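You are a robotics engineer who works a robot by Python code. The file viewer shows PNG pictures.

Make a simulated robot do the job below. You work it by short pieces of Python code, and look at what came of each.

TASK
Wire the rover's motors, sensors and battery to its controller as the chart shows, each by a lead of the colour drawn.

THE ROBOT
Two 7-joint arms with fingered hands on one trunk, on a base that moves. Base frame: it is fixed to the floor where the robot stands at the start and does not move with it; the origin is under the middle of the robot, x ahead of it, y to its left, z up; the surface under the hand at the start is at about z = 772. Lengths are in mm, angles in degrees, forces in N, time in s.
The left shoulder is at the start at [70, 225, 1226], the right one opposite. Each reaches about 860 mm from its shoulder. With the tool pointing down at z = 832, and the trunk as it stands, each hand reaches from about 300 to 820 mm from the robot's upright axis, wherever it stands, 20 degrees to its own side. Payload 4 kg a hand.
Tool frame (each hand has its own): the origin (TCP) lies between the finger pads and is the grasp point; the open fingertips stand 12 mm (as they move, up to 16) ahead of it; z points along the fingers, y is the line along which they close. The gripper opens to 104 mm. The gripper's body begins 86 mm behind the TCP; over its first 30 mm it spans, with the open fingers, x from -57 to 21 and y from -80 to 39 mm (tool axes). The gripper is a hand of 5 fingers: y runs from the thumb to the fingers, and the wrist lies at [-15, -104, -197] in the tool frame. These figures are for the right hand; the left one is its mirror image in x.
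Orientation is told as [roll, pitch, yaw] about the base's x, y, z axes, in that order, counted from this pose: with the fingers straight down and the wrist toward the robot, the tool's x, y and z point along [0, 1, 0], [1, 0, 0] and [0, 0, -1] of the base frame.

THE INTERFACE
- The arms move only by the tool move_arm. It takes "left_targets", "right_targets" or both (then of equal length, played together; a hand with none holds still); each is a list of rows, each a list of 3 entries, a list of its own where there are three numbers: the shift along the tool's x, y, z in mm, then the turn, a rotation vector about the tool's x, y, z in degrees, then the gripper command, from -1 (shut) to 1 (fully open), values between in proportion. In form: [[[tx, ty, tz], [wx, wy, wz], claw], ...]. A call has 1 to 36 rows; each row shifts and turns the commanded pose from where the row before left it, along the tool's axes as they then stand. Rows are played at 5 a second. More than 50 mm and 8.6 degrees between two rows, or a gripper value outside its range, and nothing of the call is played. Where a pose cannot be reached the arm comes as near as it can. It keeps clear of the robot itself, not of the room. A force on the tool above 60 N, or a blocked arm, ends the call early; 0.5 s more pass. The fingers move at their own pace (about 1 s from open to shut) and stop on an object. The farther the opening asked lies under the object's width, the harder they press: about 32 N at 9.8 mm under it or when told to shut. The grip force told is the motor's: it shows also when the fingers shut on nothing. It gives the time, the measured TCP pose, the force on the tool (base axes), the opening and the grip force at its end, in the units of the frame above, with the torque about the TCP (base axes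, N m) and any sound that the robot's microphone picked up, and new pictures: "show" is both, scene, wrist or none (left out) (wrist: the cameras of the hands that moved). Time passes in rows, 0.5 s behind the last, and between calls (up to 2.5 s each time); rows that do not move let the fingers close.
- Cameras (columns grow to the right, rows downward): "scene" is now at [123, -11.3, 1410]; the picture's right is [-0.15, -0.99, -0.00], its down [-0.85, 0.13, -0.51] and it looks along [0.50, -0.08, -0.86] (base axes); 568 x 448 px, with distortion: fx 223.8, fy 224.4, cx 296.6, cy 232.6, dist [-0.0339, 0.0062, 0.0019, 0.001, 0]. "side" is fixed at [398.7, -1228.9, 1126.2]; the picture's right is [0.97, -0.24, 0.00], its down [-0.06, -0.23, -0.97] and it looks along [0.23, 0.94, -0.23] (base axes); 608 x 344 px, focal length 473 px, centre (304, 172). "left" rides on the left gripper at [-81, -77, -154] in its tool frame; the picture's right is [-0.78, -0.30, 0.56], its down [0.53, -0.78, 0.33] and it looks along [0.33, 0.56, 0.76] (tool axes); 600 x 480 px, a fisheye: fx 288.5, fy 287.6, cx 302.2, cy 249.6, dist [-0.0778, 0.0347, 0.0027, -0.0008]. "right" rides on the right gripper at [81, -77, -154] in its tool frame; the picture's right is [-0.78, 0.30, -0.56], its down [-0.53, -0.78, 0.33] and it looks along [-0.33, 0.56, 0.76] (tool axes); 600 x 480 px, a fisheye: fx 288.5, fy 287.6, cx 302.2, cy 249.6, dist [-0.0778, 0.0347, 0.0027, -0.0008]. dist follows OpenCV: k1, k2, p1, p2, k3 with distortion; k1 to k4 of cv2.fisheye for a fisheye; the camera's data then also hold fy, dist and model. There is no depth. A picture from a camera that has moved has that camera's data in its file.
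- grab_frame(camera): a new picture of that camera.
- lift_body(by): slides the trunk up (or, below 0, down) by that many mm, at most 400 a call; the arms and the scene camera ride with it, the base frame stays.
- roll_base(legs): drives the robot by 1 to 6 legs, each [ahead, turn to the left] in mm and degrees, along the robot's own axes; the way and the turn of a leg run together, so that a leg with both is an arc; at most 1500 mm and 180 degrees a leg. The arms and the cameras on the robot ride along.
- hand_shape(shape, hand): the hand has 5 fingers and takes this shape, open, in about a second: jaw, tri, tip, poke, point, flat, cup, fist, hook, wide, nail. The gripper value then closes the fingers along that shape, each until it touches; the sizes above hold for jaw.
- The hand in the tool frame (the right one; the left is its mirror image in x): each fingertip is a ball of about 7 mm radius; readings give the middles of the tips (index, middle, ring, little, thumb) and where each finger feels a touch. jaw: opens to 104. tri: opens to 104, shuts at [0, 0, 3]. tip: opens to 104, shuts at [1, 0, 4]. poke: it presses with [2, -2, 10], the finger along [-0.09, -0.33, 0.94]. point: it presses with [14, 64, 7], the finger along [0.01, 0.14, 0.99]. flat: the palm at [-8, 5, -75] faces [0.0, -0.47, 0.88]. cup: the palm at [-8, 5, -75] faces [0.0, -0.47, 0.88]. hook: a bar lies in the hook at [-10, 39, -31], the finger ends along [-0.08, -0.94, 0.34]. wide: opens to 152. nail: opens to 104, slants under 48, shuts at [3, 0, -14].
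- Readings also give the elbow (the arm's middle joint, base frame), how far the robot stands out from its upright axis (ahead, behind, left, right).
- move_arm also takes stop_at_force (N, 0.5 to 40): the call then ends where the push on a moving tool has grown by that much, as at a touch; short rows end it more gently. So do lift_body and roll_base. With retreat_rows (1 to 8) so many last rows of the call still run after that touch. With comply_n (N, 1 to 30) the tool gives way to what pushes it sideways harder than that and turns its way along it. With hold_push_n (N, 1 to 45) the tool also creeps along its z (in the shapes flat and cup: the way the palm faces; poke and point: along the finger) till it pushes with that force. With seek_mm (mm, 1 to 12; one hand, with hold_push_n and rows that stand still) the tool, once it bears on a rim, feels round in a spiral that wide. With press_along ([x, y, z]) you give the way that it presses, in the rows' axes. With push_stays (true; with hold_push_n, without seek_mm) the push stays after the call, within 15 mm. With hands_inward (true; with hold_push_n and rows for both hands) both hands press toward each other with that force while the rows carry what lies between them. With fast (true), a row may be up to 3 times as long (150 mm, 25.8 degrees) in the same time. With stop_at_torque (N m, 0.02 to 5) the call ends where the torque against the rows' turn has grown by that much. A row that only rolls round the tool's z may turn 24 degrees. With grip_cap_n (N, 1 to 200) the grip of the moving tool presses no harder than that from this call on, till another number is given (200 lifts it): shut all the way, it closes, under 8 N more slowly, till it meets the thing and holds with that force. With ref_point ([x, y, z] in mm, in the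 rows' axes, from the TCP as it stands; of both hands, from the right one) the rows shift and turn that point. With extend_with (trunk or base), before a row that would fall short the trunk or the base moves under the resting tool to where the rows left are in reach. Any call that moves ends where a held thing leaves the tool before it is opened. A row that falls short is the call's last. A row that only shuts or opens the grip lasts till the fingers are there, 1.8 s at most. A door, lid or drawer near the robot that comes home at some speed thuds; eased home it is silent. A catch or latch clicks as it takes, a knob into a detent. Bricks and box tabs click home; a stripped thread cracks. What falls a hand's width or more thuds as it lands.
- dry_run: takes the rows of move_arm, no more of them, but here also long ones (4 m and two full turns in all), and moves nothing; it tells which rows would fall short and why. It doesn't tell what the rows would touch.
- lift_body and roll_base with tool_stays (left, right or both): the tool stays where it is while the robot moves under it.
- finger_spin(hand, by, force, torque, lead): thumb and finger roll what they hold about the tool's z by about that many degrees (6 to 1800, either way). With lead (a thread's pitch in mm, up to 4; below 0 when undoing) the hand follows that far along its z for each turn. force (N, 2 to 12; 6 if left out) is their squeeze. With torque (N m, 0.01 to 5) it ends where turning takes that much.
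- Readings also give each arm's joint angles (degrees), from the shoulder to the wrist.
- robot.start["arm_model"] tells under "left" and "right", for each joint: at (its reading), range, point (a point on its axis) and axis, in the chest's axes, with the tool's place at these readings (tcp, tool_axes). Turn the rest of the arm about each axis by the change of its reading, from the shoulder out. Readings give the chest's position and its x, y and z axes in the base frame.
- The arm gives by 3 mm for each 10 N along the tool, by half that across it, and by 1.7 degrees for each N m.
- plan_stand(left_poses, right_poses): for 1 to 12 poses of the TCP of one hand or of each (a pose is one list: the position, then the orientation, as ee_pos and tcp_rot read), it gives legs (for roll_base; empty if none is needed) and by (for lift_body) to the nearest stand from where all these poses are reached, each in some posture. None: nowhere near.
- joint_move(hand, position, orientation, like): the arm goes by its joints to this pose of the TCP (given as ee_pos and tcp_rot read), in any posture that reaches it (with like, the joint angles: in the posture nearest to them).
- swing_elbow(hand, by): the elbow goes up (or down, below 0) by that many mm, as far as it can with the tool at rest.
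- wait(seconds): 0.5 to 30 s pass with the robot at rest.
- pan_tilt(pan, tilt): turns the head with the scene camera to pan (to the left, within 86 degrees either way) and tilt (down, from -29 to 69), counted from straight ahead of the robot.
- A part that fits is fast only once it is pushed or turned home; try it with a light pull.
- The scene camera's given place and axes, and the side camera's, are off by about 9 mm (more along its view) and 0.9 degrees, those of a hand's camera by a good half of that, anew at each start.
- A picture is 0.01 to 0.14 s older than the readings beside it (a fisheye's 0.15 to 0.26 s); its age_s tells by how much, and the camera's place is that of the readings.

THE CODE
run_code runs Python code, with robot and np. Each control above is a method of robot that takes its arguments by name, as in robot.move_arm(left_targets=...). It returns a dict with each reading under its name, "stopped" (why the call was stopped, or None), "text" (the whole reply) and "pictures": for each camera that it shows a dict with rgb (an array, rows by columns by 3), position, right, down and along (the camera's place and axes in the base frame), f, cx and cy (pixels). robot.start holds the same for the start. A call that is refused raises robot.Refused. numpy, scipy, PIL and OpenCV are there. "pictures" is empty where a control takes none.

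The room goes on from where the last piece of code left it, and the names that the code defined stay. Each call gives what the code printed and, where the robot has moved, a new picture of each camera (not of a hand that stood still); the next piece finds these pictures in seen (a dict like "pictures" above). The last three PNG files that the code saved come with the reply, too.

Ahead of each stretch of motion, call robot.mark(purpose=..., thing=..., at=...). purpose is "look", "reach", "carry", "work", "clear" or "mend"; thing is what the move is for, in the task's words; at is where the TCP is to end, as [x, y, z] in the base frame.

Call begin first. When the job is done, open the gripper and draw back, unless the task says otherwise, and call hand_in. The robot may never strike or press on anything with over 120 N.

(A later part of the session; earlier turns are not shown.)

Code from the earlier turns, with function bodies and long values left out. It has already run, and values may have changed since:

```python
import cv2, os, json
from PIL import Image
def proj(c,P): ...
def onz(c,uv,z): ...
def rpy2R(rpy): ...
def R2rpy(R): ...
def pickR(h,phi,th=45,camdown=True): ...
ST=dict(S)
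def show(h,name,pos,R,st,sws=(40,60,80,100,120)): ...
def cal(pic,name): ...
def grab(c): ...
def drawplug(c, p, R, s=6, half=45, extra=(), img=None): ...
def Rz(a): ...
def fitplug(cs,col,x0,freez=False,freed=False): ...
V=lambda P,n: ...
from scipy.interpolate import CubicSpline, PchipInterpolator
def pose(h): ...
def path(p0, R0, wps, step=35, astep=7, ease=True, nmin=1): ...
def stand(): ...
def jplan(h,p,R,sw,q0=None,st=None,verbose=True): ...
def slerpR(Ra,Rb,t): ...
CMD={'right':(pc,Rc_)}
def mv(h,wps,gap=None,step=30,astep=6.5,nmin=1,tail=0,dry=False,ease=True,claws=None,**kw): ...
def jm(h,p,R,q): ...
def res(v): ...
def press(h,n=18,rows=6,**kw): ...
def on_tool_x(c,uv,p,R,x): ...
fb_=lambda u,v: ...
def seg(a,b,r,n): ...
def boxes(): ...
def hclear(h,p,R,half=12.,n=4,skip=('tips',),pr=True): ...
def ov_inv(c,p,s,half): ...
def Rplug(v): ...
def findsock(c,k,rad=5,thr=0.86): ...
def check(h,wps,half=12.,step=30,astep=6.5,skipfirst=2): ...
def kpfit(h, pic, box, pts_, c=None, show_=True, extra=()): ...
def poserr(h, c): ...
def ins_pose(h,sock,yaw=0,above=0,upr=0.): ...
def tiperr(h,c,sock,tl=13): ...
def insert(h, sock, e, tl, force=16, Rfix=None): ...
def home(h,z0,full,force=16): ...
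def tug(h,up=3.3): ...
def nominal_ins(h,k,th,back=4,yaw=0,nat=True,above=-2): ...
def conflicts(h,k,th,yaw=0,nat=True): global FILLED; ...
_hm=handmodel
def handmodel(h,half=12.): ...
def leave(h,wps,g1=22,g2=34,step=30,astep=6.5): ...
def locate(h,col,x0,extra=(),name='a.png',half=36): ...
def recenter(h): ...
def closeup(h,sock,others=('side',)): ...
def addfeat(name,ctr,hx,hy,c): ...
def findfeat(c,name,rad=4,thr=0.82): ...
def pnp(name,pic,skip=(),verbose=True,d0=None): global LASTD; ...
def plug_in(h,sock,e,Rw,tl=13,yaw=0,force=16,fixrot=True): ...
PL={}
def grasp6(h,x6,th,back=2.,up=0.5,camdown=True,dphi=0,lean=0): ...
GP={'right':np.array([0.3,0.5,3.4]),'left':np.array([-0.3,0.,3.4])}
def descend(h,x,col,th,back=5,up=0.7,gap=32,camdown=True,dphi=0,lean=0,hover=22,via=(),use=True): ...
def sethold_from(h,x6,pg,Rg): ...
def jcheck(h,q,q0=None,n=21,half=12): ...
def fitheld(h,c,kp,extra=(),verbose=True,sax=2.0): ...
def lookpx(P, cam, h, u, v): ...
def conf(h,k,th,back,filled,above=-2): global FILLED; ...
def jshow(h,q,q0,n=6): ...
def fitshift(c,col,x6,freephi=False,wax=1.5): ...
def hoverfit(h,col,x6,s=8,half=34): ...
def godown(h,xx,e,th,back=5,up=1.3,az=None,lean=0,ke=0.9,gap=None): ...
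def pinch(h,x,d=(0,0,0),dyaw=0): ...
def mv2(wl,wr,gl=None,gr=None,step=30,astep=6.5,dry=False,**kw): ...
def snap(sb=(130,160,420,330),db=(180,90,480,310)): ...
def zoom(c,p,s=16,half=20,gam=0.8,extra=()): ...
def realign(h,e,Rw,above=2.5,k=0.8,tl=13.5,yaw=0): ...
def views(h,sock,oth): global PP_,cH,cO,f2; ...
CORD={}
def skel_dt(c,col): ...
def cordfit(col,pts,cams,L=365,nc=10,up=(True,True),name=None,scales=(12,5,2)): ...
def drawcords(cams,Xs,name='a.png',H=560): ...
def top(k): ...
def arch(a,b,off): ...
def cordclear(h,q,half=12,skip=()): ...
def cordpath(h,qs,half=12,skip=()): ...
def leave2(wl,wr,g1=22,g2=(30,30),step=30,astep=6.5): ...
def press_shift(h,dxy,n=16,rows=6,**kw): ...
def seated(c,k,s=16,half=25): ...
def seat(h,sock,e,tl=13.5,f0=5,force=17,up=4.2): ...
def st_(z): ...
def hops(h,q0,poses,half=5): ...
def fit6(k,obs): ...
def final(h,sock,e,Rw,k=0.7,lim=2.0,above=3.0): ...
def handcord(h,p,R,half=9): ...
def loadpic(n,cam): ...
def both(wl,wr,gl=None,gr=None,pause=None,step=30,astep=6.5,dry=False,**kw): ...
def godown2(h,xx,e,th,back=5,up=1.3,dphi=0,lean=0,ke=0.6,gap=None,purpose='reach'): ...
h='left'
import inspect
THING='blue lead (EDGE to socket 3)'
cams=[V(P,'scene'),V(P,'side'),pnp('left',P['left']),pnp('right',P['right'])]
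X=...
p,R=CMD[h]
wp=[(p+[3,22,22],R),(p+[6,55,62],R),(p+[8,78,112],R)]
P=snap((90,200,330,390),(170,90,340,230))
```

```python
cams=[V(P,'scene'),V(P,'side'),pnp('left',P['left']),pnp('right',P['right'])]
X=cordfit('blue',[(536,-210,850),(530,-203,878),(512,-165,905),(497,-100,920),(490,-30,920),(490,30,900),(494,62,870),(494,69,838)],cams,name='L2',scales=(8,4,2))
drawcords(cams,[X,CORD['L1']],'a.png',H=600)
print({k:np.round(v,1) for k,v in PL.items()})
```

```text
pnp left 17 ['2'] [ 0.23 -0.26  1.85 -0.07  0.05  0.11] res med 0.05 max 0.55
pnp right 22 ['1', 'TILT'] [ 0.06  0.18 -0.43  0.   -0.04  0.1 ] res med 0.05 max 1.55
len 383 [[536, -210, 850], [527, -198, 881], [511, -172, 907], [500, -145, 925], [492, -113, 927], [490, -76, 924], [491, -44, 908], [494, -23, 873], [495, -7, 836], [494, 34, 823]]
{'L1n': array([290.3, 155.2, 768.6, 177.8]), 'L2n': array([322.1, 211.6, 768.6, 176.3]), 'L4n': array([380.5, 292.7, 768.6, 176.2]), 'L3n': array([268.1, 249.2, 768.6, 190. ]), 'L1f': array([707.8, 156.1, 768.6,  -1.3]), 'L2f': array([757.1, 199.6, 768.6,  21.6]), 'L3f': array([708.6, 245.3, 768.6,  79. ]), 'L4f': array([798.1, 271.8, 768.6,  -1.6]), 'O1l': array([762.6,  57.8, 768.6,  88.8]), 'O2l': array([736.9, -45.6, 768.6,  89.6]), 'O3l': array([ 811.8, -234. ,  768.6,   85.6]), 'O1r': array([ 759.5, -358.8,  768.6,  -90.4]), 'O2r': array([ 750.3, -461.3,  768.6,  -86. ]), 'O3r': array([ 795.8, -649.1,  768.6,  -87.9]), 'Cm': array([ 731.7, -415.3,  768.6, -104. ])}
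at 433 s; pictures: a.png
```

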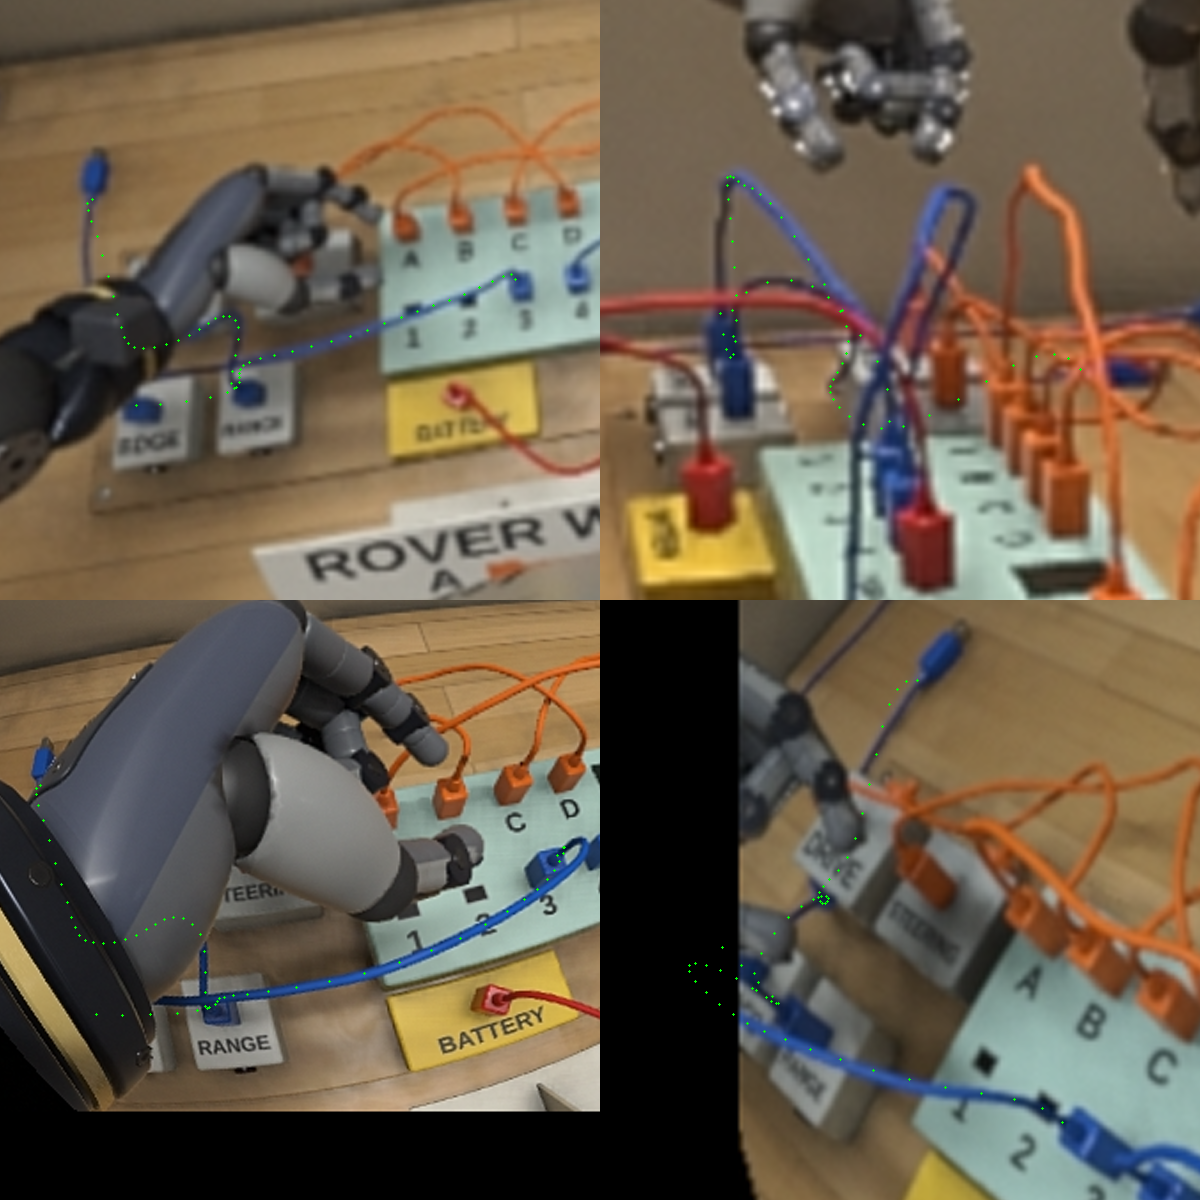

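```python
pts=np.array([(536,-210,850),(527,-198,881),(511,-172,905),(500,-135,920),(491,-80,926),(487,-20,918),(488,35,895),(492,63,865),(494,69,838)],float)
s=np.r_[0,np.cumsum(np.linalg.norm(np.diff(pts,axis=0),axis=1))]; print(s[-1]); CORD['L2']=PchipInterpolator(s/s[-1],pts)(np.linspace(0,1,60))
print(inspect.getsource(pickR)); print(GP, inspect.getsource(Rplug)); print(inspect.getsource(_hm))
xn=np.r_[PL['L4n'][:3],0,0,PL['L4n'][3]]
for z in (1354,):
  for dphi in (0,-15,15):
    for lean in (0,15,25,35):
        pg,Rg=grasp6('left',xn,44,4,1.2,True,dphi,lean)
        print('dphi',dphi,'lean',lean,R2rpy(Rg).round(),end=' '); hclear('left',pg,Rg,13,n=3); show('left','   ',pg,Rg,st_(z),(0,20,40,60,80,100))
```

```text
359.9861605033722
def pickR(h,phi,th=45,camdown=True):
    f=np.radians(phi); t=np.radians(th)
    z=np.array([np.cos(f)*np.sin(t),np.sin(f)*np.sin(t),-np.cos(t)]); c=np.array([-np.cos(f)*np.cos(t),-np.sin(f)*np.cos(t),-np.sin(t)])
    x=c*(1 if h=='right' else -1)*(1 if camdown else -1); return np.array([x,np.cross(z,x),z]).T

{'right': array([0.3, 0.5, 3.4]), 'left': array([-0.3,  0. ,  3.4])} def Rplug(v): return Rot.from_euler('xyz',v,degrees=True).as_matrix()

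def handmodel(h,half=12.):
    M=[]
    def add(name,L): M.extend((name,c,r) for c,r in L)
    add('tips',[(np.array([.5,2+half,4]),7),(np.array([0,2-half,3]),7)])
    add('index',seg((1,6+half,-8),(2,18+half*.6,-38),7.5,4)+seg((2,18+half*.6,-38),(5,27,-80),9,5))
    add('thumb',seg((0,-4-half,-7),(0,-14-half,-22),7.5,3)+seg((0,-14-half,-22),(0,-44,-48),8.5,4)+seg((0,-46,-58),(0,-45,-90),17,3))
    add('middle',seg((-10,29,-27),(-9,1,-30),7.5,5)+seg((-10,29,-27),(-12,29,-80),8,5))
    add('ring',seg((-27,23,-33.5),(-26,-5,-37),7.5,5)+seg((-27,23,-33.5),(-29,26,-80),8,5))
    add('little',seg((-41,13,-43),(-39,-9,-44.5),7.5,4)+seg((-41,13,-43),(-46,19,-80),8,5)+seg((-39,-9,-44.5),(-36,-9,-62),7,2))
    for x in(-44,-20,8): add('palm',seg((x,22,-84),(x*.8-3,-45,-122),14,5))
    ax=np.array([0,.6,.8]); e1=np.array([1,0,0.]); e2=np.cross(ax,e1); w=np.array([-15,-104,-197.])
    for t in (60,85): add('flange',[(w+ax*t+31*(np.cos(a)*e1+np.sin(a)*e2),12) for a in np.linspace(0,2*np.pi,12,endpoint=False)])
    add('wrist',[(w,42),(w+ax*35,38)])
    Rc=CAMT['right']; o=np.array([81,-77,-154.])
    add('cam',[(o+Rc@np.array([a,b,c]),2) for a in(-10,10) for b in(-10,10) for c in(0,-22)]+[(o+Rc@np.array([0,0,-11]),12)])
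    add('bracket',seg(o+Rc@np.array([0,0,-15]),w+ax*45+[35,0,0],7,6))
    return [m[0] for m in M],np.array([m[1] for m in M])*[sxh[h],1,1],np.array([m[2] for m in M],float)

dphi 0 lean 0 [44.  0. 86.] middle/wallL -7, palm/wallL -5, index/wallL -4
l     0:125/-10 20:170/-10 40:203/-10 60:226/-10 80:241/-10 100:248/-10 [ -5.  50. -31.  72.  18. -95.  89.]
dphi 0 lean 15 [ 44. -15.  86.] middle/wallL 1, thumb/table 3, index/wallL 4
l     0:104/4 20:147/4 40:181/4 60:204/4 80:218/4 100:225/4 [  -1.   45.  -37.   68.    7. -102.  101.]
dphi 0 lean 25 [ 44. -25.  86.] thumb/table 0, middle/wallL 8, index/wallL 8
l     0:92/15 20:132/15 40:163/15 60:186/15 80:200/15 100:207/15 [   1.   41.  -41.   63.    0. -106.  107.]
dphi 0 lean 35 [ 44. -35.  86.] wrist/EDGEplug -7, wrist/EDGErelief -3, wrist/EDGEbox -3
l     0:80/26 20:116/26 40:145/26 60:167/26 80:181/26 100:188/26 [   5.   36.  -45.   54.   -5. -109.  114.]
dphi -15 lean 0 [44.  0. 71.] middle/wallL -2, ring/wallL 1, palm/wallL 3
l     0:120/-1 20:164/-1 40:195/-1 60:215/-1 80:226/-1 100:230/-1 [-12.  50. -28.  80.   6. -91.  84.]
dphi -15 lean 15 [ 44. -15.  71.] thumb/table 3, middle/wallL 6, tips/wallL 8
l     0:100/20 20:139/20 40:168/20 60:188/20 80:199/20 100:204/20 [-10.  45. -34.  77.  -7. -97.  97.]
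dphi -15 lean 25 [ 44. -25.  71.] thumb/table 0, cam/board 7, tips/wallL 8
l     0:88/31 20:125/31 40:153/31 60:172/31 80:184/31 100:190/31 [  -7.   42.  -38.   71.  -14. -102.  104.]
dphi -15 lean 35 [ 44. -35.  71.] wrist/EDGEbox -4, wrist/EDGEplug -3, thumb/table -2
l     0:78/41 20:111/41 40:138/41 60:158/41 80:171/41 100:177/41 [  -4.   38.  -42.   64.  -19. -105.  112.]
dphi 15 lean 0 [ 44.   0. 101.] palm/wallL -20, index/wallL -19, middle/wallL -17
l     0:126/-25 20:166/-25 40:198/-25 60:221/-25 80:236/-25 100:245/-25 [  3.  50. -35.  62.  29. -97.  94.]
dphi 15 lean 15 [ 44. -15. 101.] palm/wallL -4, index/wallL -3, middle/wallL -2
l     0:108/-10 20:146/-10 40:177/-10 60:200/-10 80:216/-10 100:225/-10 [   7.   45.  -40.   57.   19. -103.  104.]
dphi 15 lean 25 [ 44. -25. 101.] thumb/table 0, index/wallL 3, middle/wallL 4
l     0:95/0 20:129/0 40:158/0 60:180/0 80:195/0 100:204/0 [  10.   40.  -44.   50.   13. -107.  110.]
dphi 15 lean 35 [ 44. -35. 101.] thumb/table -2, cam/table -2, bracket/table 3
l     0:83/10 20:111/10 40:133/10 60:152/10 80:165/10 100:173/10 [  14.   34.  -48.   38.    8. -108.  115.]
at 433 s; pictures: none, as the robot has not moved
```

```python
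print(ST['left_fingertips'])
xn=np.r_[PL['L4n'][:3],0,0,PL['L4n'][3]]
def landing(x6,half,dphi,th=44,back=4,off=17.,up=1.2,lean=0):
    R=grasp6('left',x6,th,back,up,True,dphi,lean)[1]; d=Rplug(x6[3:])[:,0]; n=np.array([d[1],-d[0],0]); n*=np.sign(n[1])
    tip=x6[:3]-back*d+n*off+[0,0,up]
    return tip-R@np.array([-0.5,2+half,4]),R
for half in (20,25,30):
  for dphi in (-5,-15,-25):
    pg,Rg=landing(xn,half,dphi); print('half',half,'dphi',dphi,pg.round(),end=' '); hclear('left',pg,Rg,half,n=5); print('    ',handcord('left',pg,Rg,half))
pg,Rg=landing(xn,27,-15); show('left','g',pg,Rg,stand(),(0,20,40,60,80,100))
for sw in (30,45,60):
    print('sw',sw); qq=hops('left',np.array(ST['left_joint angles']),[(pg+[10,-18,70],Rg,sw)],half=22)
```

```text
[[-0.6, 20.4, 3.8], [8.5, -4.0, -47.1], [24.9, -7.2, -55.4], [36.0, -9.2, -61.3], [-0.2, -20.4, 2.4]]
half 20 dphi -5 [385. 287. 773.] middle/wallL -1, index/wallL -1, palm/wallL 2, ring/wallL 4, tips/wallL 5
     
half 20 dphi -15 [381. 288. 773.] middle/wallL 2, index/wallL 3, tips/wallL 5, ring/wallL 5, palm/wallL 7
     
half 20 dphi -25 [377. 289. 773.] middle/wallL 4, tips/wallL 5, index/wallL 5, ring/wallL 6, thumb/table 7
     
half 25 dphi -5 [384. 282. 773.] index/wallL 1, middle/wallL 4, tips/wallL 5, palm/wallL 7, thumb/table 7
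     
half 25 dphi -15 [379. 283. 773.] index/wallL 3, tips/wallL 5, middle/wallL 6, thumb/table 7, index/table 9
     
half 25 dphi -25 [375. 285. 773.] tips/wallL 5, index/wallL 5, thumb/table 7, middle/wallL 9, index/table 9
     
half 30 dphi -5 [383. 277. 773.] index/wallL 2, tips/wallL 5, thumb/table 7, middle/wallL 9, index/table 9
     
half 30 dphi -15 [378. 278. 773.] index/wallL 3, tips/wallL 5, thumb/table 7, index/table 9, middle/wallL 11
     
half 30 dphi -25 [372. 280. 773.] tips/wallL 5, index/wallL 5, thumb/table 7, index/table 9, middle/wallL 13
     
l g 0:117/9 20:159/9 40:189/9 60:207/9 80:217/9 100:221/9 [-14.  49. -28.  82.   5. -92.  86.]
sw 30
[ -24.   33.    3.   98.  -16. -101.   60.] clear [86. 27.] tcp [[544, -129, 944], [552, -53, 879], [543, 40, 835], [511, 134, 815], [457, 213, 819], [389, 263, 843]]
hand min ('tips', 'DRIVEbox') -2 at 0.5 other arm 356
  cords: L1 -5(thumb@3), B 6(index@4), L2 6(thumb@5), D 16(tips@2)
sw 45
[ -24.   44.   -7.   98.   -4. -103.   72.] clear [86. 27.] tcp [[544, -129, 944], [536, -57, 873], [517, 30, 826], [485, 121, 805], [440, 203, 813], [389, 263, 843]]
hand min ('tips', 'EDGEplug') -6 at 0.5 other arm 356
  cords: L1 -7(thumb@3), L2 -3(thumb@5), B 23(index@4), D 25(index@2)
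sw 60
[ -20.   54.  -20.   98.    8. -103.   84.] clear [86. 27.] tcp [[544, -129, 944], [524, -65, 870], [496, 17, 820], [463, 106, 799], [426, 192, 808], [389, 263, 843]]
hand min ('tips', 'EDGEbox') -7 at 0.45 other arm 356
  cords: L2 -10(thumb@4), L1 -3(index@3), D 35(index@2), B 37(index@2)
at 433 s; pictures: none, as the robot has not moved
```

```python
h='left'; p0,R0=CMD[h]; pg,Rg=landing(xn,27,-18); ph=pg+[4,-12,42]
w=[(np.array([520,-30,975.]),slerpR(R0,Rg,.22)),(np.array([450,110,960.]),slerpR(R0,Rg,.6)),(np.array([395,225,880.]),slerpR(R0,Rg,.93)),(ph,Rg)]
o=check(h,w,half=24,step=40,astep=8)
for (q,ok,sw,cl),pp in zip(o,path(p0,R0,w,40,8)[0]): print(pp.round(),q.round(),round(sw),np.round(cl))
cordpath(h,[x[0] for x in o],24)
print('hops'); qq=hops(h,np.array(ST['left_joint angles']),[(np.array([480,50,1000.]),slerpR(R0,Rg,.45),35),(np.array([400,215,900.]),slerpR(R0,Rg,.9),35)],half=22)
```

```text
n 16 ok True end [-21.  50. -20.  94.   2. -98.  81.] sw 57 clear min [96. 23.] end [193.  23.] maxstep 10.0 min|j6| 29.0
every row is in reach
hand min (('index', 'wallL'), np.float64(18.455743929359983)) row 15 of 16
other arm 359
[ 542. -109.  953.] [-30.  51. -12. 128.  38. -29.  53.] 54 [96. 66.]
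[534. -76. 966.] [-36.  53.  -4. 133.  35. -38.  58.] 54 [102.  58.]
[525. -45. 974.] [-40.  55.   3. 137.  33. -46.  63.] 55 [108.  51.]
[515. -16. 975.] [-44.  56.   8. 139.  32. -53.  66.] 55 [115.  47.]
[502.  12. 974.] [-46.  56.  11. 140.  30. -61.  69.] 55 [123.  44.]
[489.  39. 971.] [-48.  57.  13. 141.  28. -68.  71.] 56 [131.  42.]
[474.  64. 968.] [-49.  57.  14. 141.  25. -75.  74.] 57 [140.  40.]
[460.  90. 964.] [-49.  58.  13. 141.  23. -81.  76.] 58 [151.  37.]
[447. 116. 959.] [-48.  60.  12. 139.  21. -87.  78.] 59 [151.  34.]
[434. 142. 948.] [-46.  61.   8. 136.  19. -92.  80.] 60 [151.  32.]
[421. 167. 932.] [-42.  61.   3. 131.  16. -96.  81.] 61 [156.  32.]
[409. 192. 911.] [ -37.   60.   -4.  125.   13. -100.   82.] 62 [157.  36.]
[398. 217. 888.] [ -31.   58.  -10.  117.    9. -103.   82.] 61 [158.  44.]
[390. 240. 862.] [ -27.   55.  -15.  108.    6. -102.   82.] 60 [171.  48.]
[383. 261. 830.] [-23.  52. -18.  99.   3. -99.  82.] 58 [187.  30.]
[381. 270. 815.] [-21.  50. -20.  94.   2. -98.  81.] 57 [193.  23.]
  cords: L2 29(tips@0), A 62(tips@0), B 84(cam@15), L1 87(cam@15)
hops
Traceback (most recent call last):
  File "code291", line 6, in <module>
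    print('hops'); qq=hops(h,np.array(ST['left_joint angles']),[(np.array([480,50,1000.]),slerpR(R0,Rg,.45),35),(np.array([400,215,900.]),slerpR(R0,Rg,.9),35)],half=22)
                      ~~~~^^^^^^^^^^^^^^^^^^^^^^^^^^^^^^^^^^^^^^^^^^^^^^^^^^^^^^^^^^^^^^^^^^^^^^^^^^^^^^^^^^^^^^^^^^^^^^^^^^^^^^^^^^^^^^^^^^^^^^^^^^^^^^^^^^^^^^^^^^^^^^
  File "code156", line 5, in hops
    q=jplan(h,p_,R_,sw,q0=q0,verbose=False)[0]; qs=[q0+(q-q0)*t for t in np.linspace(0,1,11)]; T=np.array([Rc@fk(h,x)[0]+tc for x in qs]); cl=np.array([clear(h,x,stand()) for x in qs]).min(0)
      ~~~~~~~~~~~~~~~~~~~~~~~~~~~~~~~~~~~~~^^^
IndexError: list index out of range
at 433 s; pictures: scene, side
```

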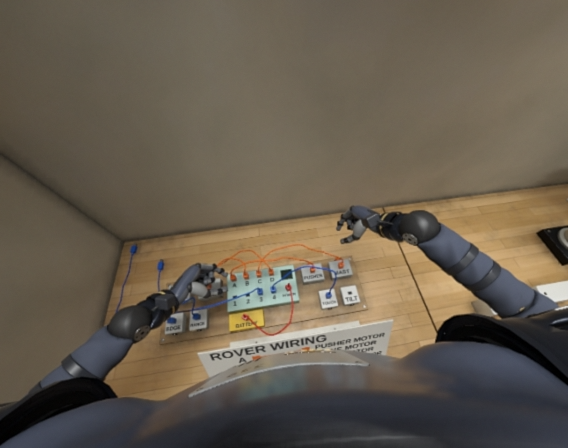

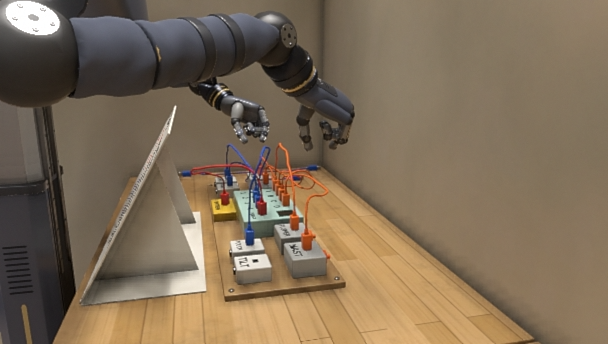

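```python
q00=np.array(ST['left_joint angles'])
for A in [[((560,40,955),.35,42),((470,190,900),.8,40)],[((555,70,950),.45,40),((430,215,880),.9,40)]]:
    try:
        print('hops'); qq=hops(h,q00,[(np.array(a,float),slerpR(R0,Rg,s_),sw) for a,s_,sw in A]+[(ph,Rg,45)],half=22)
    except Exception as ex_: print('fail',ex_)
w=[(np.array([560,-20,960.]),slerpR(R0,Rg,.2)),(np.array([520,130,925.]),slerpR(R0,Rg,.55)),(np.array([425,232,865.]),slerpR(R0,Rg,.9)),(ph,Rg)]
o=check(h,w,half=24,step=40,astep=8)
for (q,ok,sw,cl),pp in zip(o,path(p0,R0,w,40,8)[0]): print(pp.round(),q.round(),round(sw),np.round(cl))
cordpath(h,[x[0] for x in o],24)
```

```text
hops
[-28.  48.   7. 129.  34. -69.  56.] clear [86. 70.] tcp [[544, -129, 944], [554, -100, 940], [561, -68, 939], [565, -33, 941], [565, 3, 946], [560, 40, 955]]
hand min ('tips', 'STEERrelief') 78 at 0.5 other arm 356
  cords: L2 24(tips@0), A 44(tips@0), B 64(tips@5), D 65(tips@5)
[ -24.   43.    0.  117.    4. -101.   62.] clear [173.  75.] tcp [[560, 40, 955], [547, 73, 934], [530, 106, 917], [512, 137, 907], [491, 165, 901], [470, 190, 900]]
hand min ('tips', 'DRIVErelief') 73 at 0.25 other arm 405
  cords: L2 53(tips@3), B 75(tips@2), L1 96(tips@1), D 122(tips@0)
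[-24.  42.  -9.  94.  -7. -97.  72.] clear [172.  23.] tcp [[470, 190, 900], [456, 206, 880], [439, 222, 861], [421, 238, 844], [402, 254, 828], [381, 270, 815]]
hand min ('index', 'wallL') 20 at 1.0 other arm 423
  cords: L2 45(cam@10), B 76(cam@8), L1 87(cam@10), D 149(cam@6)
hops
[-23.  47.   5. 128.  28. -81.  58.] clear [86. 70.] tcp [[544, -129, 944], [555, -97, 935], [562, -59, 930], [566, -17, 931], [564, 27, 938], [555, 70, 950]]
hand min ('tips', 'STEERrelief') 67 at 0.5 other arm 356
  cords: L2 24(tips@0), A 44(tips@0), B 55(tips@4), D 56(tips@4)
[ -26.   41.   -2.  112.   -4. -104.   64.] clear [162.  68.] tcp [[555, 70, 950], [536, 104, 926], [513, 136, 907], [487, 165, 893], [459, 192, 884], [430, 215, 880]]
hand min ('palm', 'wallL') 72 at 1.0 other arm 410
  cords: L2 59(tips@2), B 84(tips@1), L1 109(tips@0), D 144(tips@0)
[-24.  42.  -9.  94.  -7. -97.  72.] clear [162.  23.] tcp [[430, 215, 880], [422, 225, 866], [413, 236, 852], [403, 247, 839], [393, 258, 826], [381, 270, 815]]
hand min ('index', 'wallL') 20 at 1.0 other arm 423
  cords: L2 44(cam@9), B 76(cam@7), L1 87(cam@10), D 148(cam@3)
n 16 ok True end [-20.  52. -22.  94.   4. -98.  83.] sw 60 clear min [102.  23.] end [194.  23.] maxstep 7.0 min|j6| 28.0
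every row is in reach
hand min (('index', 'wallL'), np.float64(18.455743929359983)) row 15 of 16
other arm 361
[ 550. -108.  950.] [-28.  52. -14. 126.  40. -28.  52.] 55 [102.  64.]
[556. -72. 956.] [-30.  54.  -8. 128.  39. -35.  56.] 55 [125.  54.]
[560. -35. 960.] [-32.  57.  -3. 129.  38. -42.  60.] 56 [142.  45.]
[559.  -1. 959.] [-33.  59.   1. 130.  37. -49.  64.] 57 [158.  37.]
[554.  31. 955.] [-34.  61.   3. 129.  36. -55.  67.] 58 [172.  32.]
[546.  63. 947.] [-35.  62.   5. 129.  34. -61.  69.] 58 [185.  29.]
[536.  92. 938.] [-35.  63.   4. 127.  32. -66.  71.] 59 [194.  27.]
[525. 119. 929.] [-33.  64.   2. 126.  29. -72.  73.] 60 [196.  26.]
[513. 144. 920.] [-31.  64.  -1. 124.  26. -78.  75.] 61 [200.  26.]
[496. 166. 910.] [-29.  63.  -4. 122.  23. -84.  77.] 61 [197.  27.]
[476. 186. 899.] [-27.  62.  -8. 119.  19. -89.  78.] 62 [190.  31.]
[455. 205. 886.] [-26.  61. -11. 116.  16. -93.  80.] 62 [183.  36.]
[433. 224. 872.] [-24.  59. -15. 111.  12. -97.  81.] 61 [181.  42.]
[412. 244. 852.] [-22.  56. -18. 105.   9. -99.  82.] 61 [184.  42.]
[390. 262. 827.] [-21.  54. -21.  98.   5. -98.  83.] 60 [191.  28.]
[381. 270. 815.] [-20.  52. -22.  94.   4. -98.  83.] 60 [194.  23.]
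  cords: L2 32(tips@0), A 57(tips@0), B 81(cam@14), D 83(tips@1)
at 433 s; pictures: scene, side
```

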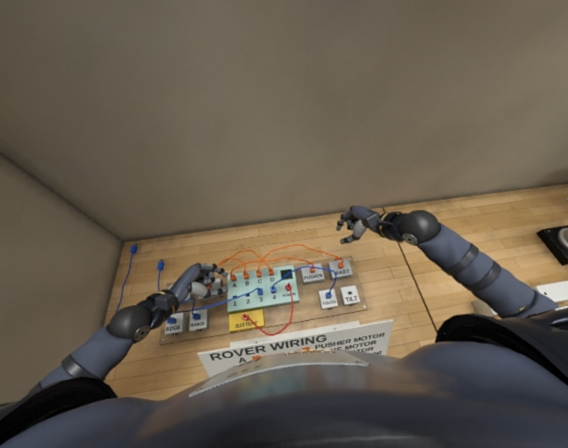

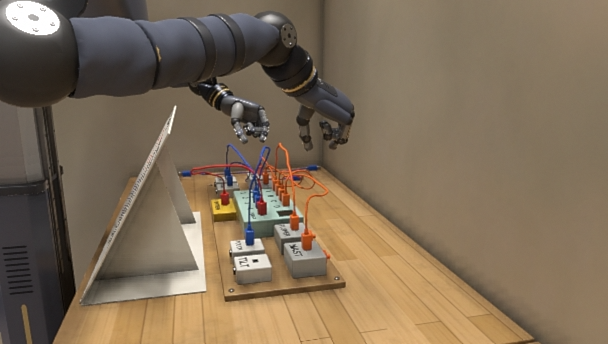

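```python
qs=jplan(h,np.array([400,245,840.]),Rg,40,q0=qq[-1],verbose=False)[0]; print(qs.round())
def tryhops(h,q0,A,half=12):
    out=[]
    for a,rp,sw in A:
        try: q=hops(h,q0,[(np.array(a,float),rpy2R(rp),sw)],half=half)[0]; out.append(q); q0=q
        except Exception as ex_: print('fail',a,rp,sw); break
    return out
tryhops(h,qs,[((560,200,960),(40,0,30),30),((660,190,1120),(25,0,-10),20),((700,60,1230),(0,0,-10),20),((700,-240,1230),(-10,0,0),35)])
```

```text
[ -23.   39.   -7.   99.  -11. -104.   67.]
[-14.  35.  -2. 119. -19. -95.  27.] clear [149.  47.] tcp [[400, 245, 840], [436, 234, 856], [471, 224, 876], [503, 215, 900], [533, 207, 928], [560, 200, 960]]
hand min ('middle', 'wallL') 45 at 0.0 other arm 416
  cords: L2 46(cam@0), B 66(cam@1), L1 93(cam@2), D 126(cam@4)
[ -3.  50.  20. 124.  36. -85.  -7.] clear [149.  65.] tcp [[560, 200, 960], [582, 206, 980], [604, 208, 1007], [625, 206, 1039], [644, 200, 1077], [660, 190, 1120]]
hand min ('little', 'wallL') 89 at 0.45 other arm 416
  cords: L2 126(cam@0), L1 159(cam@0), B 167(cam@0), D 168(cam@0)
[ 37.  57.  -6. 118.  63. -98.  20.] clear [234.  49.] tcp [[660, 190, 1120], [678, 157, 1137], [691, 127, 1158], [699, 101, 1181], [702, 78, 1205], [700, 60, 1230]]
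hand min ('palm', 'wallB') 100 at 0.95 other arm 430
  cords: L2 299(upper@4), B 300(tips@0), L1 326(tips@0), D 346(tips@2)
fail (700, -240, 1230) (-10, 0, 0) 35
at 433 s; pictures: none, as the robot has not moved
```

```python
for z in (1150,1200,1250):
  for x,y in ((700,-220),(740,-220)):
    for roll in (0,-20,-40):
        show('left',f'{x},{y},{z} r{roll}',(x,y,z),rpy2R((roll,0,0)),stand(),(20,40,60,80))
for p_ in ((700,-350,950),(700,-350,1000),(740,-350,950)): show('right',str(p_),p_,rpy2R((45,0,0)),stand(),(20,40,60,80))
```

```text
l 700,-220,1150 r0 80:213/100 [  60.   26.  -58.  120.   34. -108.   68.]
l 700,-220,1150 r-20 20:32/100 40:109/100 60:185/100 80:241/100 [ 44.  30. -42. 124.  36. -93.  67.]
l 700,-220,1150 r-40 20:62/100 40:147/100 60:215/100 80:259/69 [ 39.  44. -42. 125.  46. -65.  75.]
l 740,-220,1150 r0 20:59/60 40:98/60 60:162/60 80:221/60 [  49.   15.  -43.  112.   21. -110.   49.]
l 740,-220,1150 r-20 20:57/60 40:123/60 60:193/60 80:245/60 [ 48.  29. -43. 116.  38. -89.  64.]
l 740,-220,1150 r-40 20:73/60 40:152/60 60:216/60 80:258/60 [ 44.  42. -44. 117.  49. -62.  72.]
l 700,-220,1200 r0  
l 700,-220,1200 r-20 40:128/100 60:196/100 80:248/100 [  51.   28.  -39.  124.   41. -101.   67.]
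l 700,-220,1200 r-40 20:82/100 40:160/100 60:225/100 80:265/69 [ 46.  43. -41. 127.  52. -71.  77.]
l 740,-220,1200 r0 80:230/60 [  67.   23.  -55.  111.   39. -108.   62.]
l 740,-220,1200 r-20 20:91/60 40:144/60 60:205/60 80:252/60 [ 54.  28. -40. 116.  42. -95.  64.]
l 740,-220,1200 r-40 20:96/60 40:167/60 60:227/60 80:265/60 [ 50.  41. -43. 118.  54. -68.  73.]
l 700,-220,1250 r0  
l 700,-220,1250 r-20 60:207/100 80:254/100 [ 71.  36. -52. 123.  56. -94.  78.]
l 700,-220,1250 r-40 20:113/100 40:179/100 60:236/100 80:271/71 [ 54.  42. -39. 126.  58. -77.  79.]
l 740,-220,1250 r0 80:237/60 [  71.   20.  -49.  109.   41. -114.   59.]
l 740,-220,1250 r-20 40:166/60 60:217/60 80:258/60 [  60.   25.  -37.  115.   46. -102.   64.]
l 740,-220,1250 r-40 20:126/60 40:185/60 60:238/60 80:271/60 [ 58.  41. -42. 118.  59. -73.  75.]
r (700, -350, 950) 20:-4/100 40:54/100 60:105/100 80:144/99 [ 20.  40. -49. 103.  39. -31.  62.]
r (700, -350, 1000) 20:6/100 40:70/100 60:126/100 80:167/100 [ 22.  42. -47. 110.  39. -38.  66.]
r (740, -350, 950) 20:0/60 40:63/60 60:120/60 80:164/59 [ 26.  37. -51.  96.  46. -30.  56.]
at 433 s; pictures: none, as the robot has not moved
```

```python
THING='blue lead (socket 2 to TILT)'
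robot.mark(purpose='reach',thing=THING,at=[float(x) for x in pg])
for a,s_,sw in [((555,70,950),.45,40),((430,215,880),.9,42)]:
    a=np.array(a,float); R_=slerpR(R0,Rg,s_); q=jplan(h,a,R_,sw,verbose=False)[0]; r=jm(h,a,R_,q)
    if r['stopped']: break
if not r['stopped']:
    ph=pg+[4,-10,34]; o=check(h,[(ph,Rg)],half=27)
    r=mv(h,[(ph,Rg)],gap=40,stop_at_force=None) if False else mv(h,[(ph,Rg)],gap=40)
    grab(h); xx,e,c=hoverfit(h,'blue',xn); print(xx); print(ST['left_fingertips'])
```

```text
t 435.1 stop: None | pos [556.4  69.  950.5] rpy [-5.3 14.  30.9] F [-0.3, 0.4, 0.4] gap 26.3 0.0
   q [-23.2, 46.2, 5.0, 128.3, 28.1, -80.9, 57.9] sw 40 clear 191/82 chest z 1354.3
t 436.5 stop: None | pos [431.7 214.9 878.6] rpy [36.   4.7 62.5] F [0.7, -0.2, -1.2] gap 26.3 0.0
   q [-25.5, 41.5, -2.1, 112.3, -3.8, -104.3, 63.8] sw 40 clear 162/69 chest z 1354.4
n 5 ok True end [-24.  39.  -6.  92. -10. -96.  69.] sw 41 clear min [164.  21.] end [183.  21.] maxstep 6.0 min|j6| 96.0
every row is in reach
hand min (('index', 'wallL'), np.float64(13.670592404447632)) row 4 of 5
other arm 420
t 437.9 stop: None | pos [383.7 271.2 808.1] rpy [44.1  0.2 68.1] F [-0.1, -0.1, -0.1] gap 38.8 0.0
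   q [-23.6, 38.4, -5.8, 91.8, -10.7, -95.5, 68.6] sw 40 clear 183/21 chest z 1354.4
    left joints allow a turn about the tool's z of : [200.0, -120.0]
seen shift [-0.9  -1.2  -0.02 -0.87] fit 0.06 servo err [ 2.58 -0.32  1.09]
[379.58 291.45 768.58   0.     0.   175.31]
[[0.1, 26.8, 4.0], [8.6, -3.1, -46.8], [24.9, -7.2, -55.4], [36.0, -9.2, -61.3], [0.2, -27.9, 3.6]]
at 438 s; pictures: scene, left, side, a.png
```

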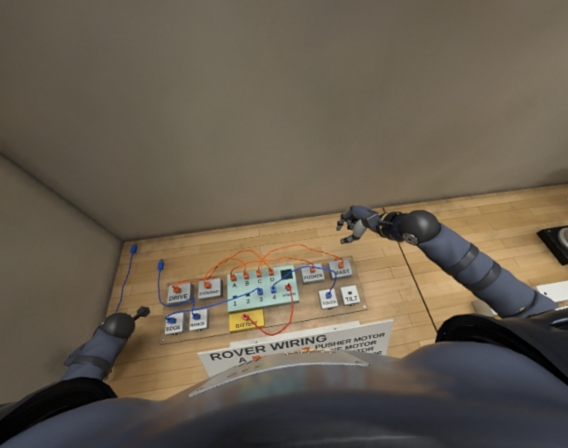

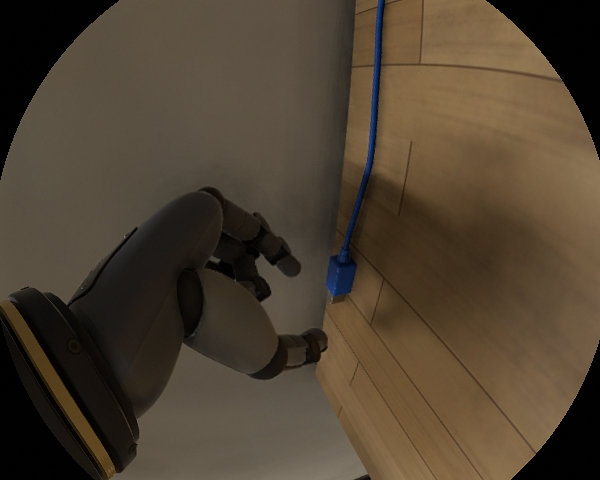

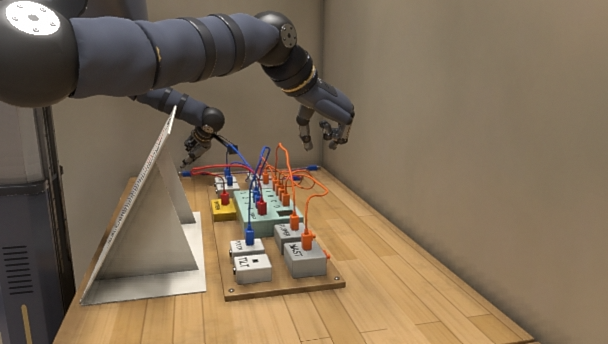

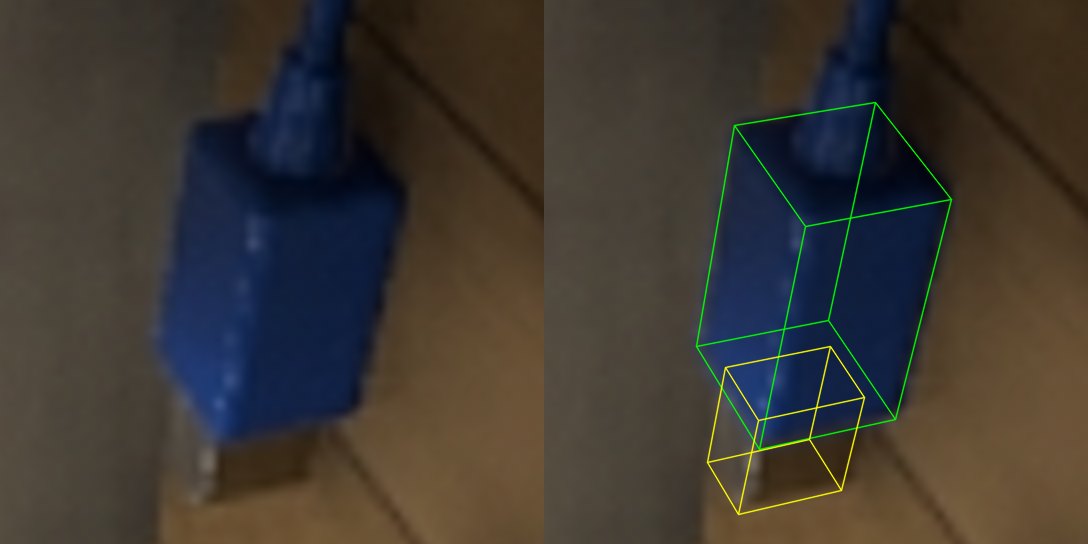

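```python
im=c['rgb'].astype(float); rb=(im[...,0]-im[...,2])/(im.sum(2)+1)
for v in (40,80,120,160,200,240,305,330):
    row=rb[v-2:v+3].mean(0); us=np.arange(315,365) if v<300 else np.arange(318,335); th_=(row[us[0]-3:us[0]].mean()+np.sort(row[us])[-6:].mean())/2
    i=np.argmax(row[us]>th_); u=us[i]-(row[us[i]]-th_)/(row[us[i]]-row[us[i]-1]); print(v,round(u,1),onz(c,(u,v),761.3).round(1))
pt,Rt=pose(h); tips=np.array(ST['left_fingertips']); print('index world',pt+Rt@tips[0],'thumb',pt+Rt@tips[4])
nm,C,r_=handmodel(h,26); Wd=C@Rt.T+pt
img=cv2.resize((255*(c['rgb']/255.)**.7).astype(np.uint8)[160:400,150:400],None,fx=4,fy=4,interpolation=cv2.INTER_CUBIC)
for n_,w_,rr in zip(nm,Wd,r_):
    if n_ in('tips','index','thumb'):
        u=proj(c,w_)[0]; cv2.circle(img,(int((u[0]-150+.5)*4),int((u[1]-160+.5)*4)),int(4*288*rr/np.linalg.norm(w_-c['position'])),(0,255,0),1)
Image.fromarray(img).save('a.png')
```

```text
40 352.7 [550.4 319.  761.3]
80 349.8 [519.2 319.5 761.3]
120 346.5 [489.2 319.8 761.3]
160 343.4 [459.3 319.  761.3]
200 339.5 [428.1 318.8 761.3]
240 335.3 [394.2 318.  761.3]
305 325.1 [322.6 320.9 761.3]
330 320.8 [286.  322.4 761.3]
index world [391.01 297.12 805.22] thumb [370.77 246.31 805.77]
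at 438 s; pictures: a.png
```

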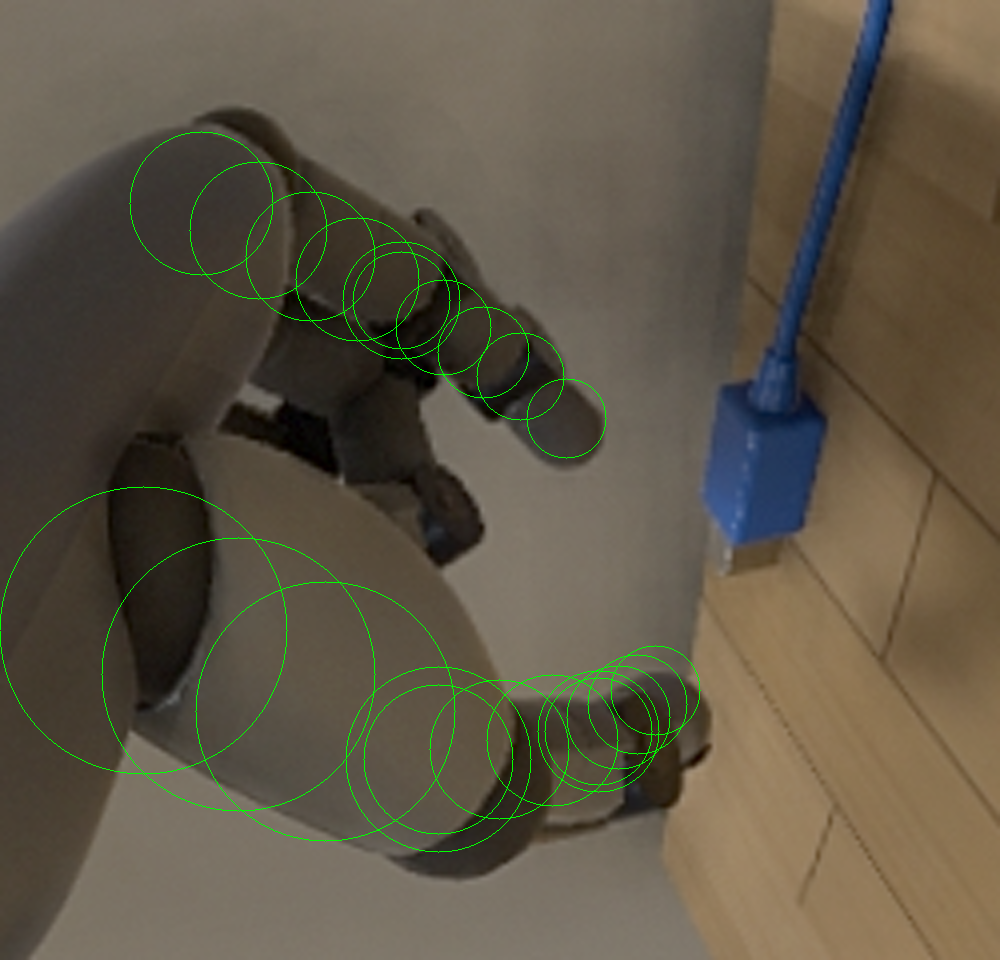

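```python
pg,Rg=landing(xx,24.8,-23,back=6,off=15.6,up=1.6); hclear(h,pg,Rg,27,n=5); print(pg,R2rpy(Rg),pg+Rg@tips[0])
robot.mark(purpose='reach',thing=THING,at=[float(x) for x in pg])
r=mv(h,[(pg-e*.6+[0,-0.5,17],Rg)],step=12,astep=4,stop_at_force=3,grip_cap_n=12)
grab(h); xx2,e2,c=hoverfit(h,'blue',xx); pt,Rt=pose(h); tips=np.array(ST['left_fingertips']); print('index world',pt+Rt@tips[0],'plug',xx2)
```

```text
index/wallL 6, tips/wallL 6, thumb/table 7, index/table 10, middle/wallL 11
[376.53 281.65 773.4 ] [44.    0.   62.31] [386.46 306.71 770.59]
t 439.3 stop: None | pos [376.4 279.9 788.4] rpy [44.1 -0.1 62.3] F [-0.7, 0.0, -1.1] gap 38.8 0.0
   q [-25.7, 39.1, -8.0, 89.7, -13.4, -88.8, 69.4] sw 43 clear 184/15 chest z 1354.4
    left joints allow a turn about the tool's z of : [190.0, -120.0]
seen shift [ 1.33 -0.47 -1.73 -0.16] fit 0.07 servo err [ 1.42 -1.45 -1.32]
index world [386.35 304.95 785.66] plug [380.92 290.98 766.85   0.     0.   175.15]
at 439 s; pictures: scene, left, side, a.png
```

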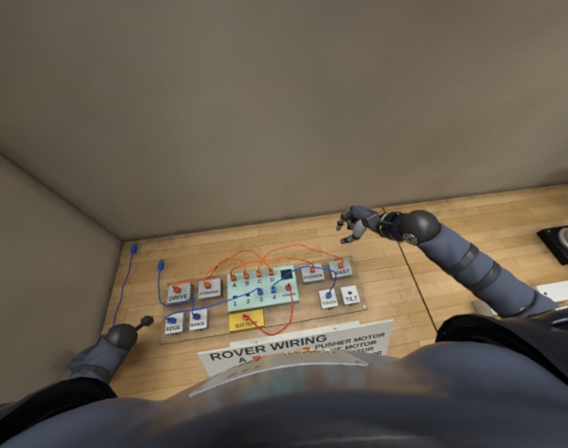

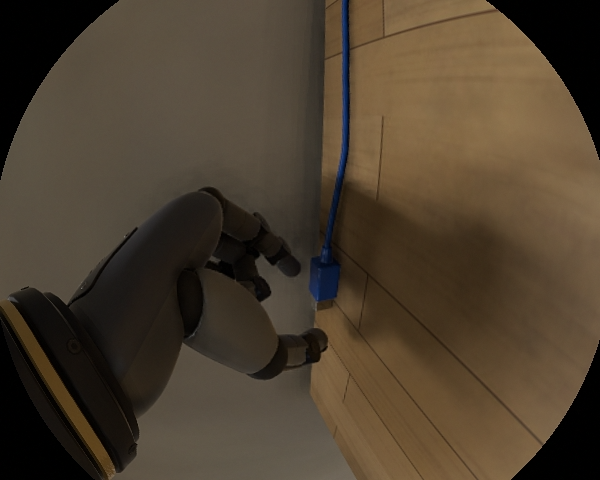

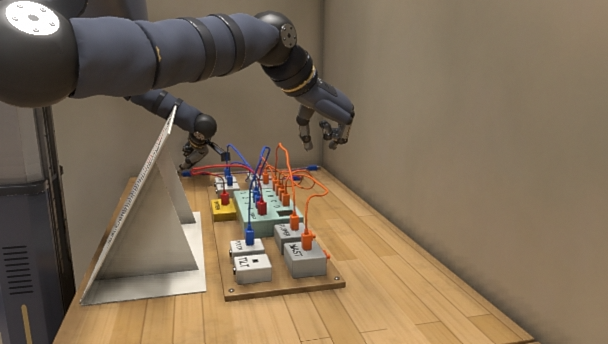

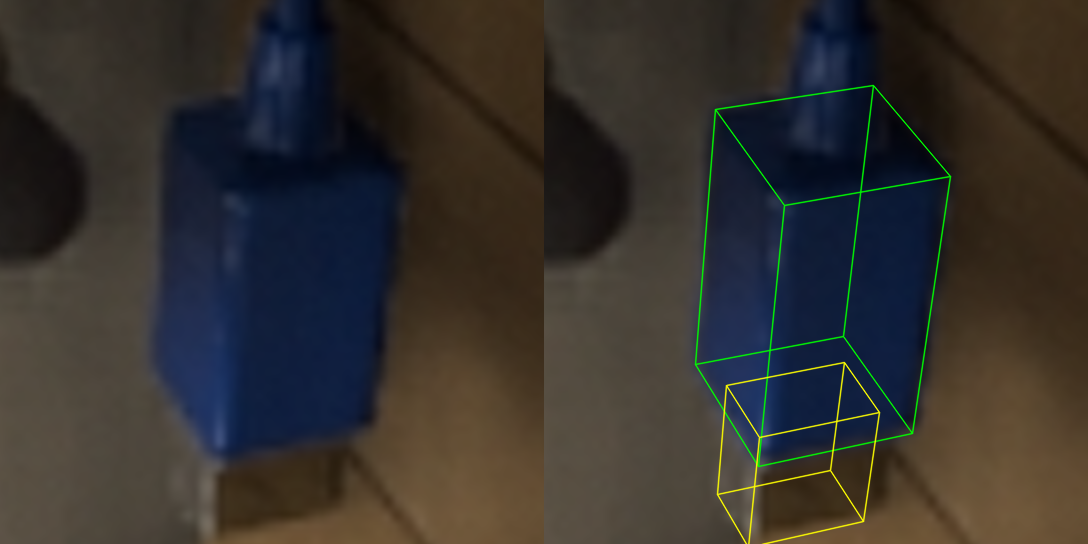

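```python
p,R=CMD[h]
r=mv(h,[(p+[0.5,1.6,-4],R),(p+[0.8,1.8,-16.0],R)],step=5,stop_at_force=3)
pt,Rt=pose(h); tips=np.array(r['left_fingertips']); iw=pt+Rt@tips[0]; print('index',iw,r['left_touch'] if 'left_touch' in r else None)
if not r['stopped'] or iw[2]<772:
    p,R=CMD[h]; R2=pickR(h,xx2[5]-6,44,True); tipc=p+R@tips[0]
    p2=tipc+[-1,-17,0]-R2@np.array([-0.3,20.6,3.9]); print(p2)
    robot.mark(purpose='work',thing=THING,at=[float(x) for x in p2])
    r=mv(h,[(p2,R2)],step=4,astep=4,nmin=5,claws=lambda n:list(np.linspace(37,26,n)))
    grab(h); x0=xx2+[0,-15,0,0,0,0]; pic=grab(h); c=cal(pic,h)
    x4,_,ft=fitplug([c],'blue',[x0[0],x0[1],x0[2],x0[5]]); print(x4,ft)
    Image.fromarray(np.hstack(drawplug(c,x4[:3],Rz(x4[3]),6,45))).save('a.png')
```

```text
t 440.6 stop: None | pos [377.4 283.1 772.9] rpy [44.1 -0.2 62.3] F [-0.1, 0.4, -0.2] gap 38.8 0.0
   q [-24.0, 37.8, -9.0, 85.8, -14.4, -86.5, 70.0] sw 42 clear 184/14 chest z 1354.4
    left joints allow a turn about the tool's z of : [180.0, -100.0]
index [387.38 308.17 770.15] None
[383.28 270.5  773.95]
t 442.3 stop: None | pos [384.6 268.7 771.4] rpy [43.8 -0.2 79.1] F [-0.2, -0.3, 0.3] gap 23.5 0.1
   q [-15.4, 33.7, -5.7, 79.0, -10.1, -96.0, 72.3] sw 34 clear 180/17 chest z 1355.0
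    left joints allow a turn about the tool's z of : [160.0, -70.0]
[382.4  269.73 766.85 179.8 ] 0.19307353
at 442 s; pictures: scene, left, side, a.png
```

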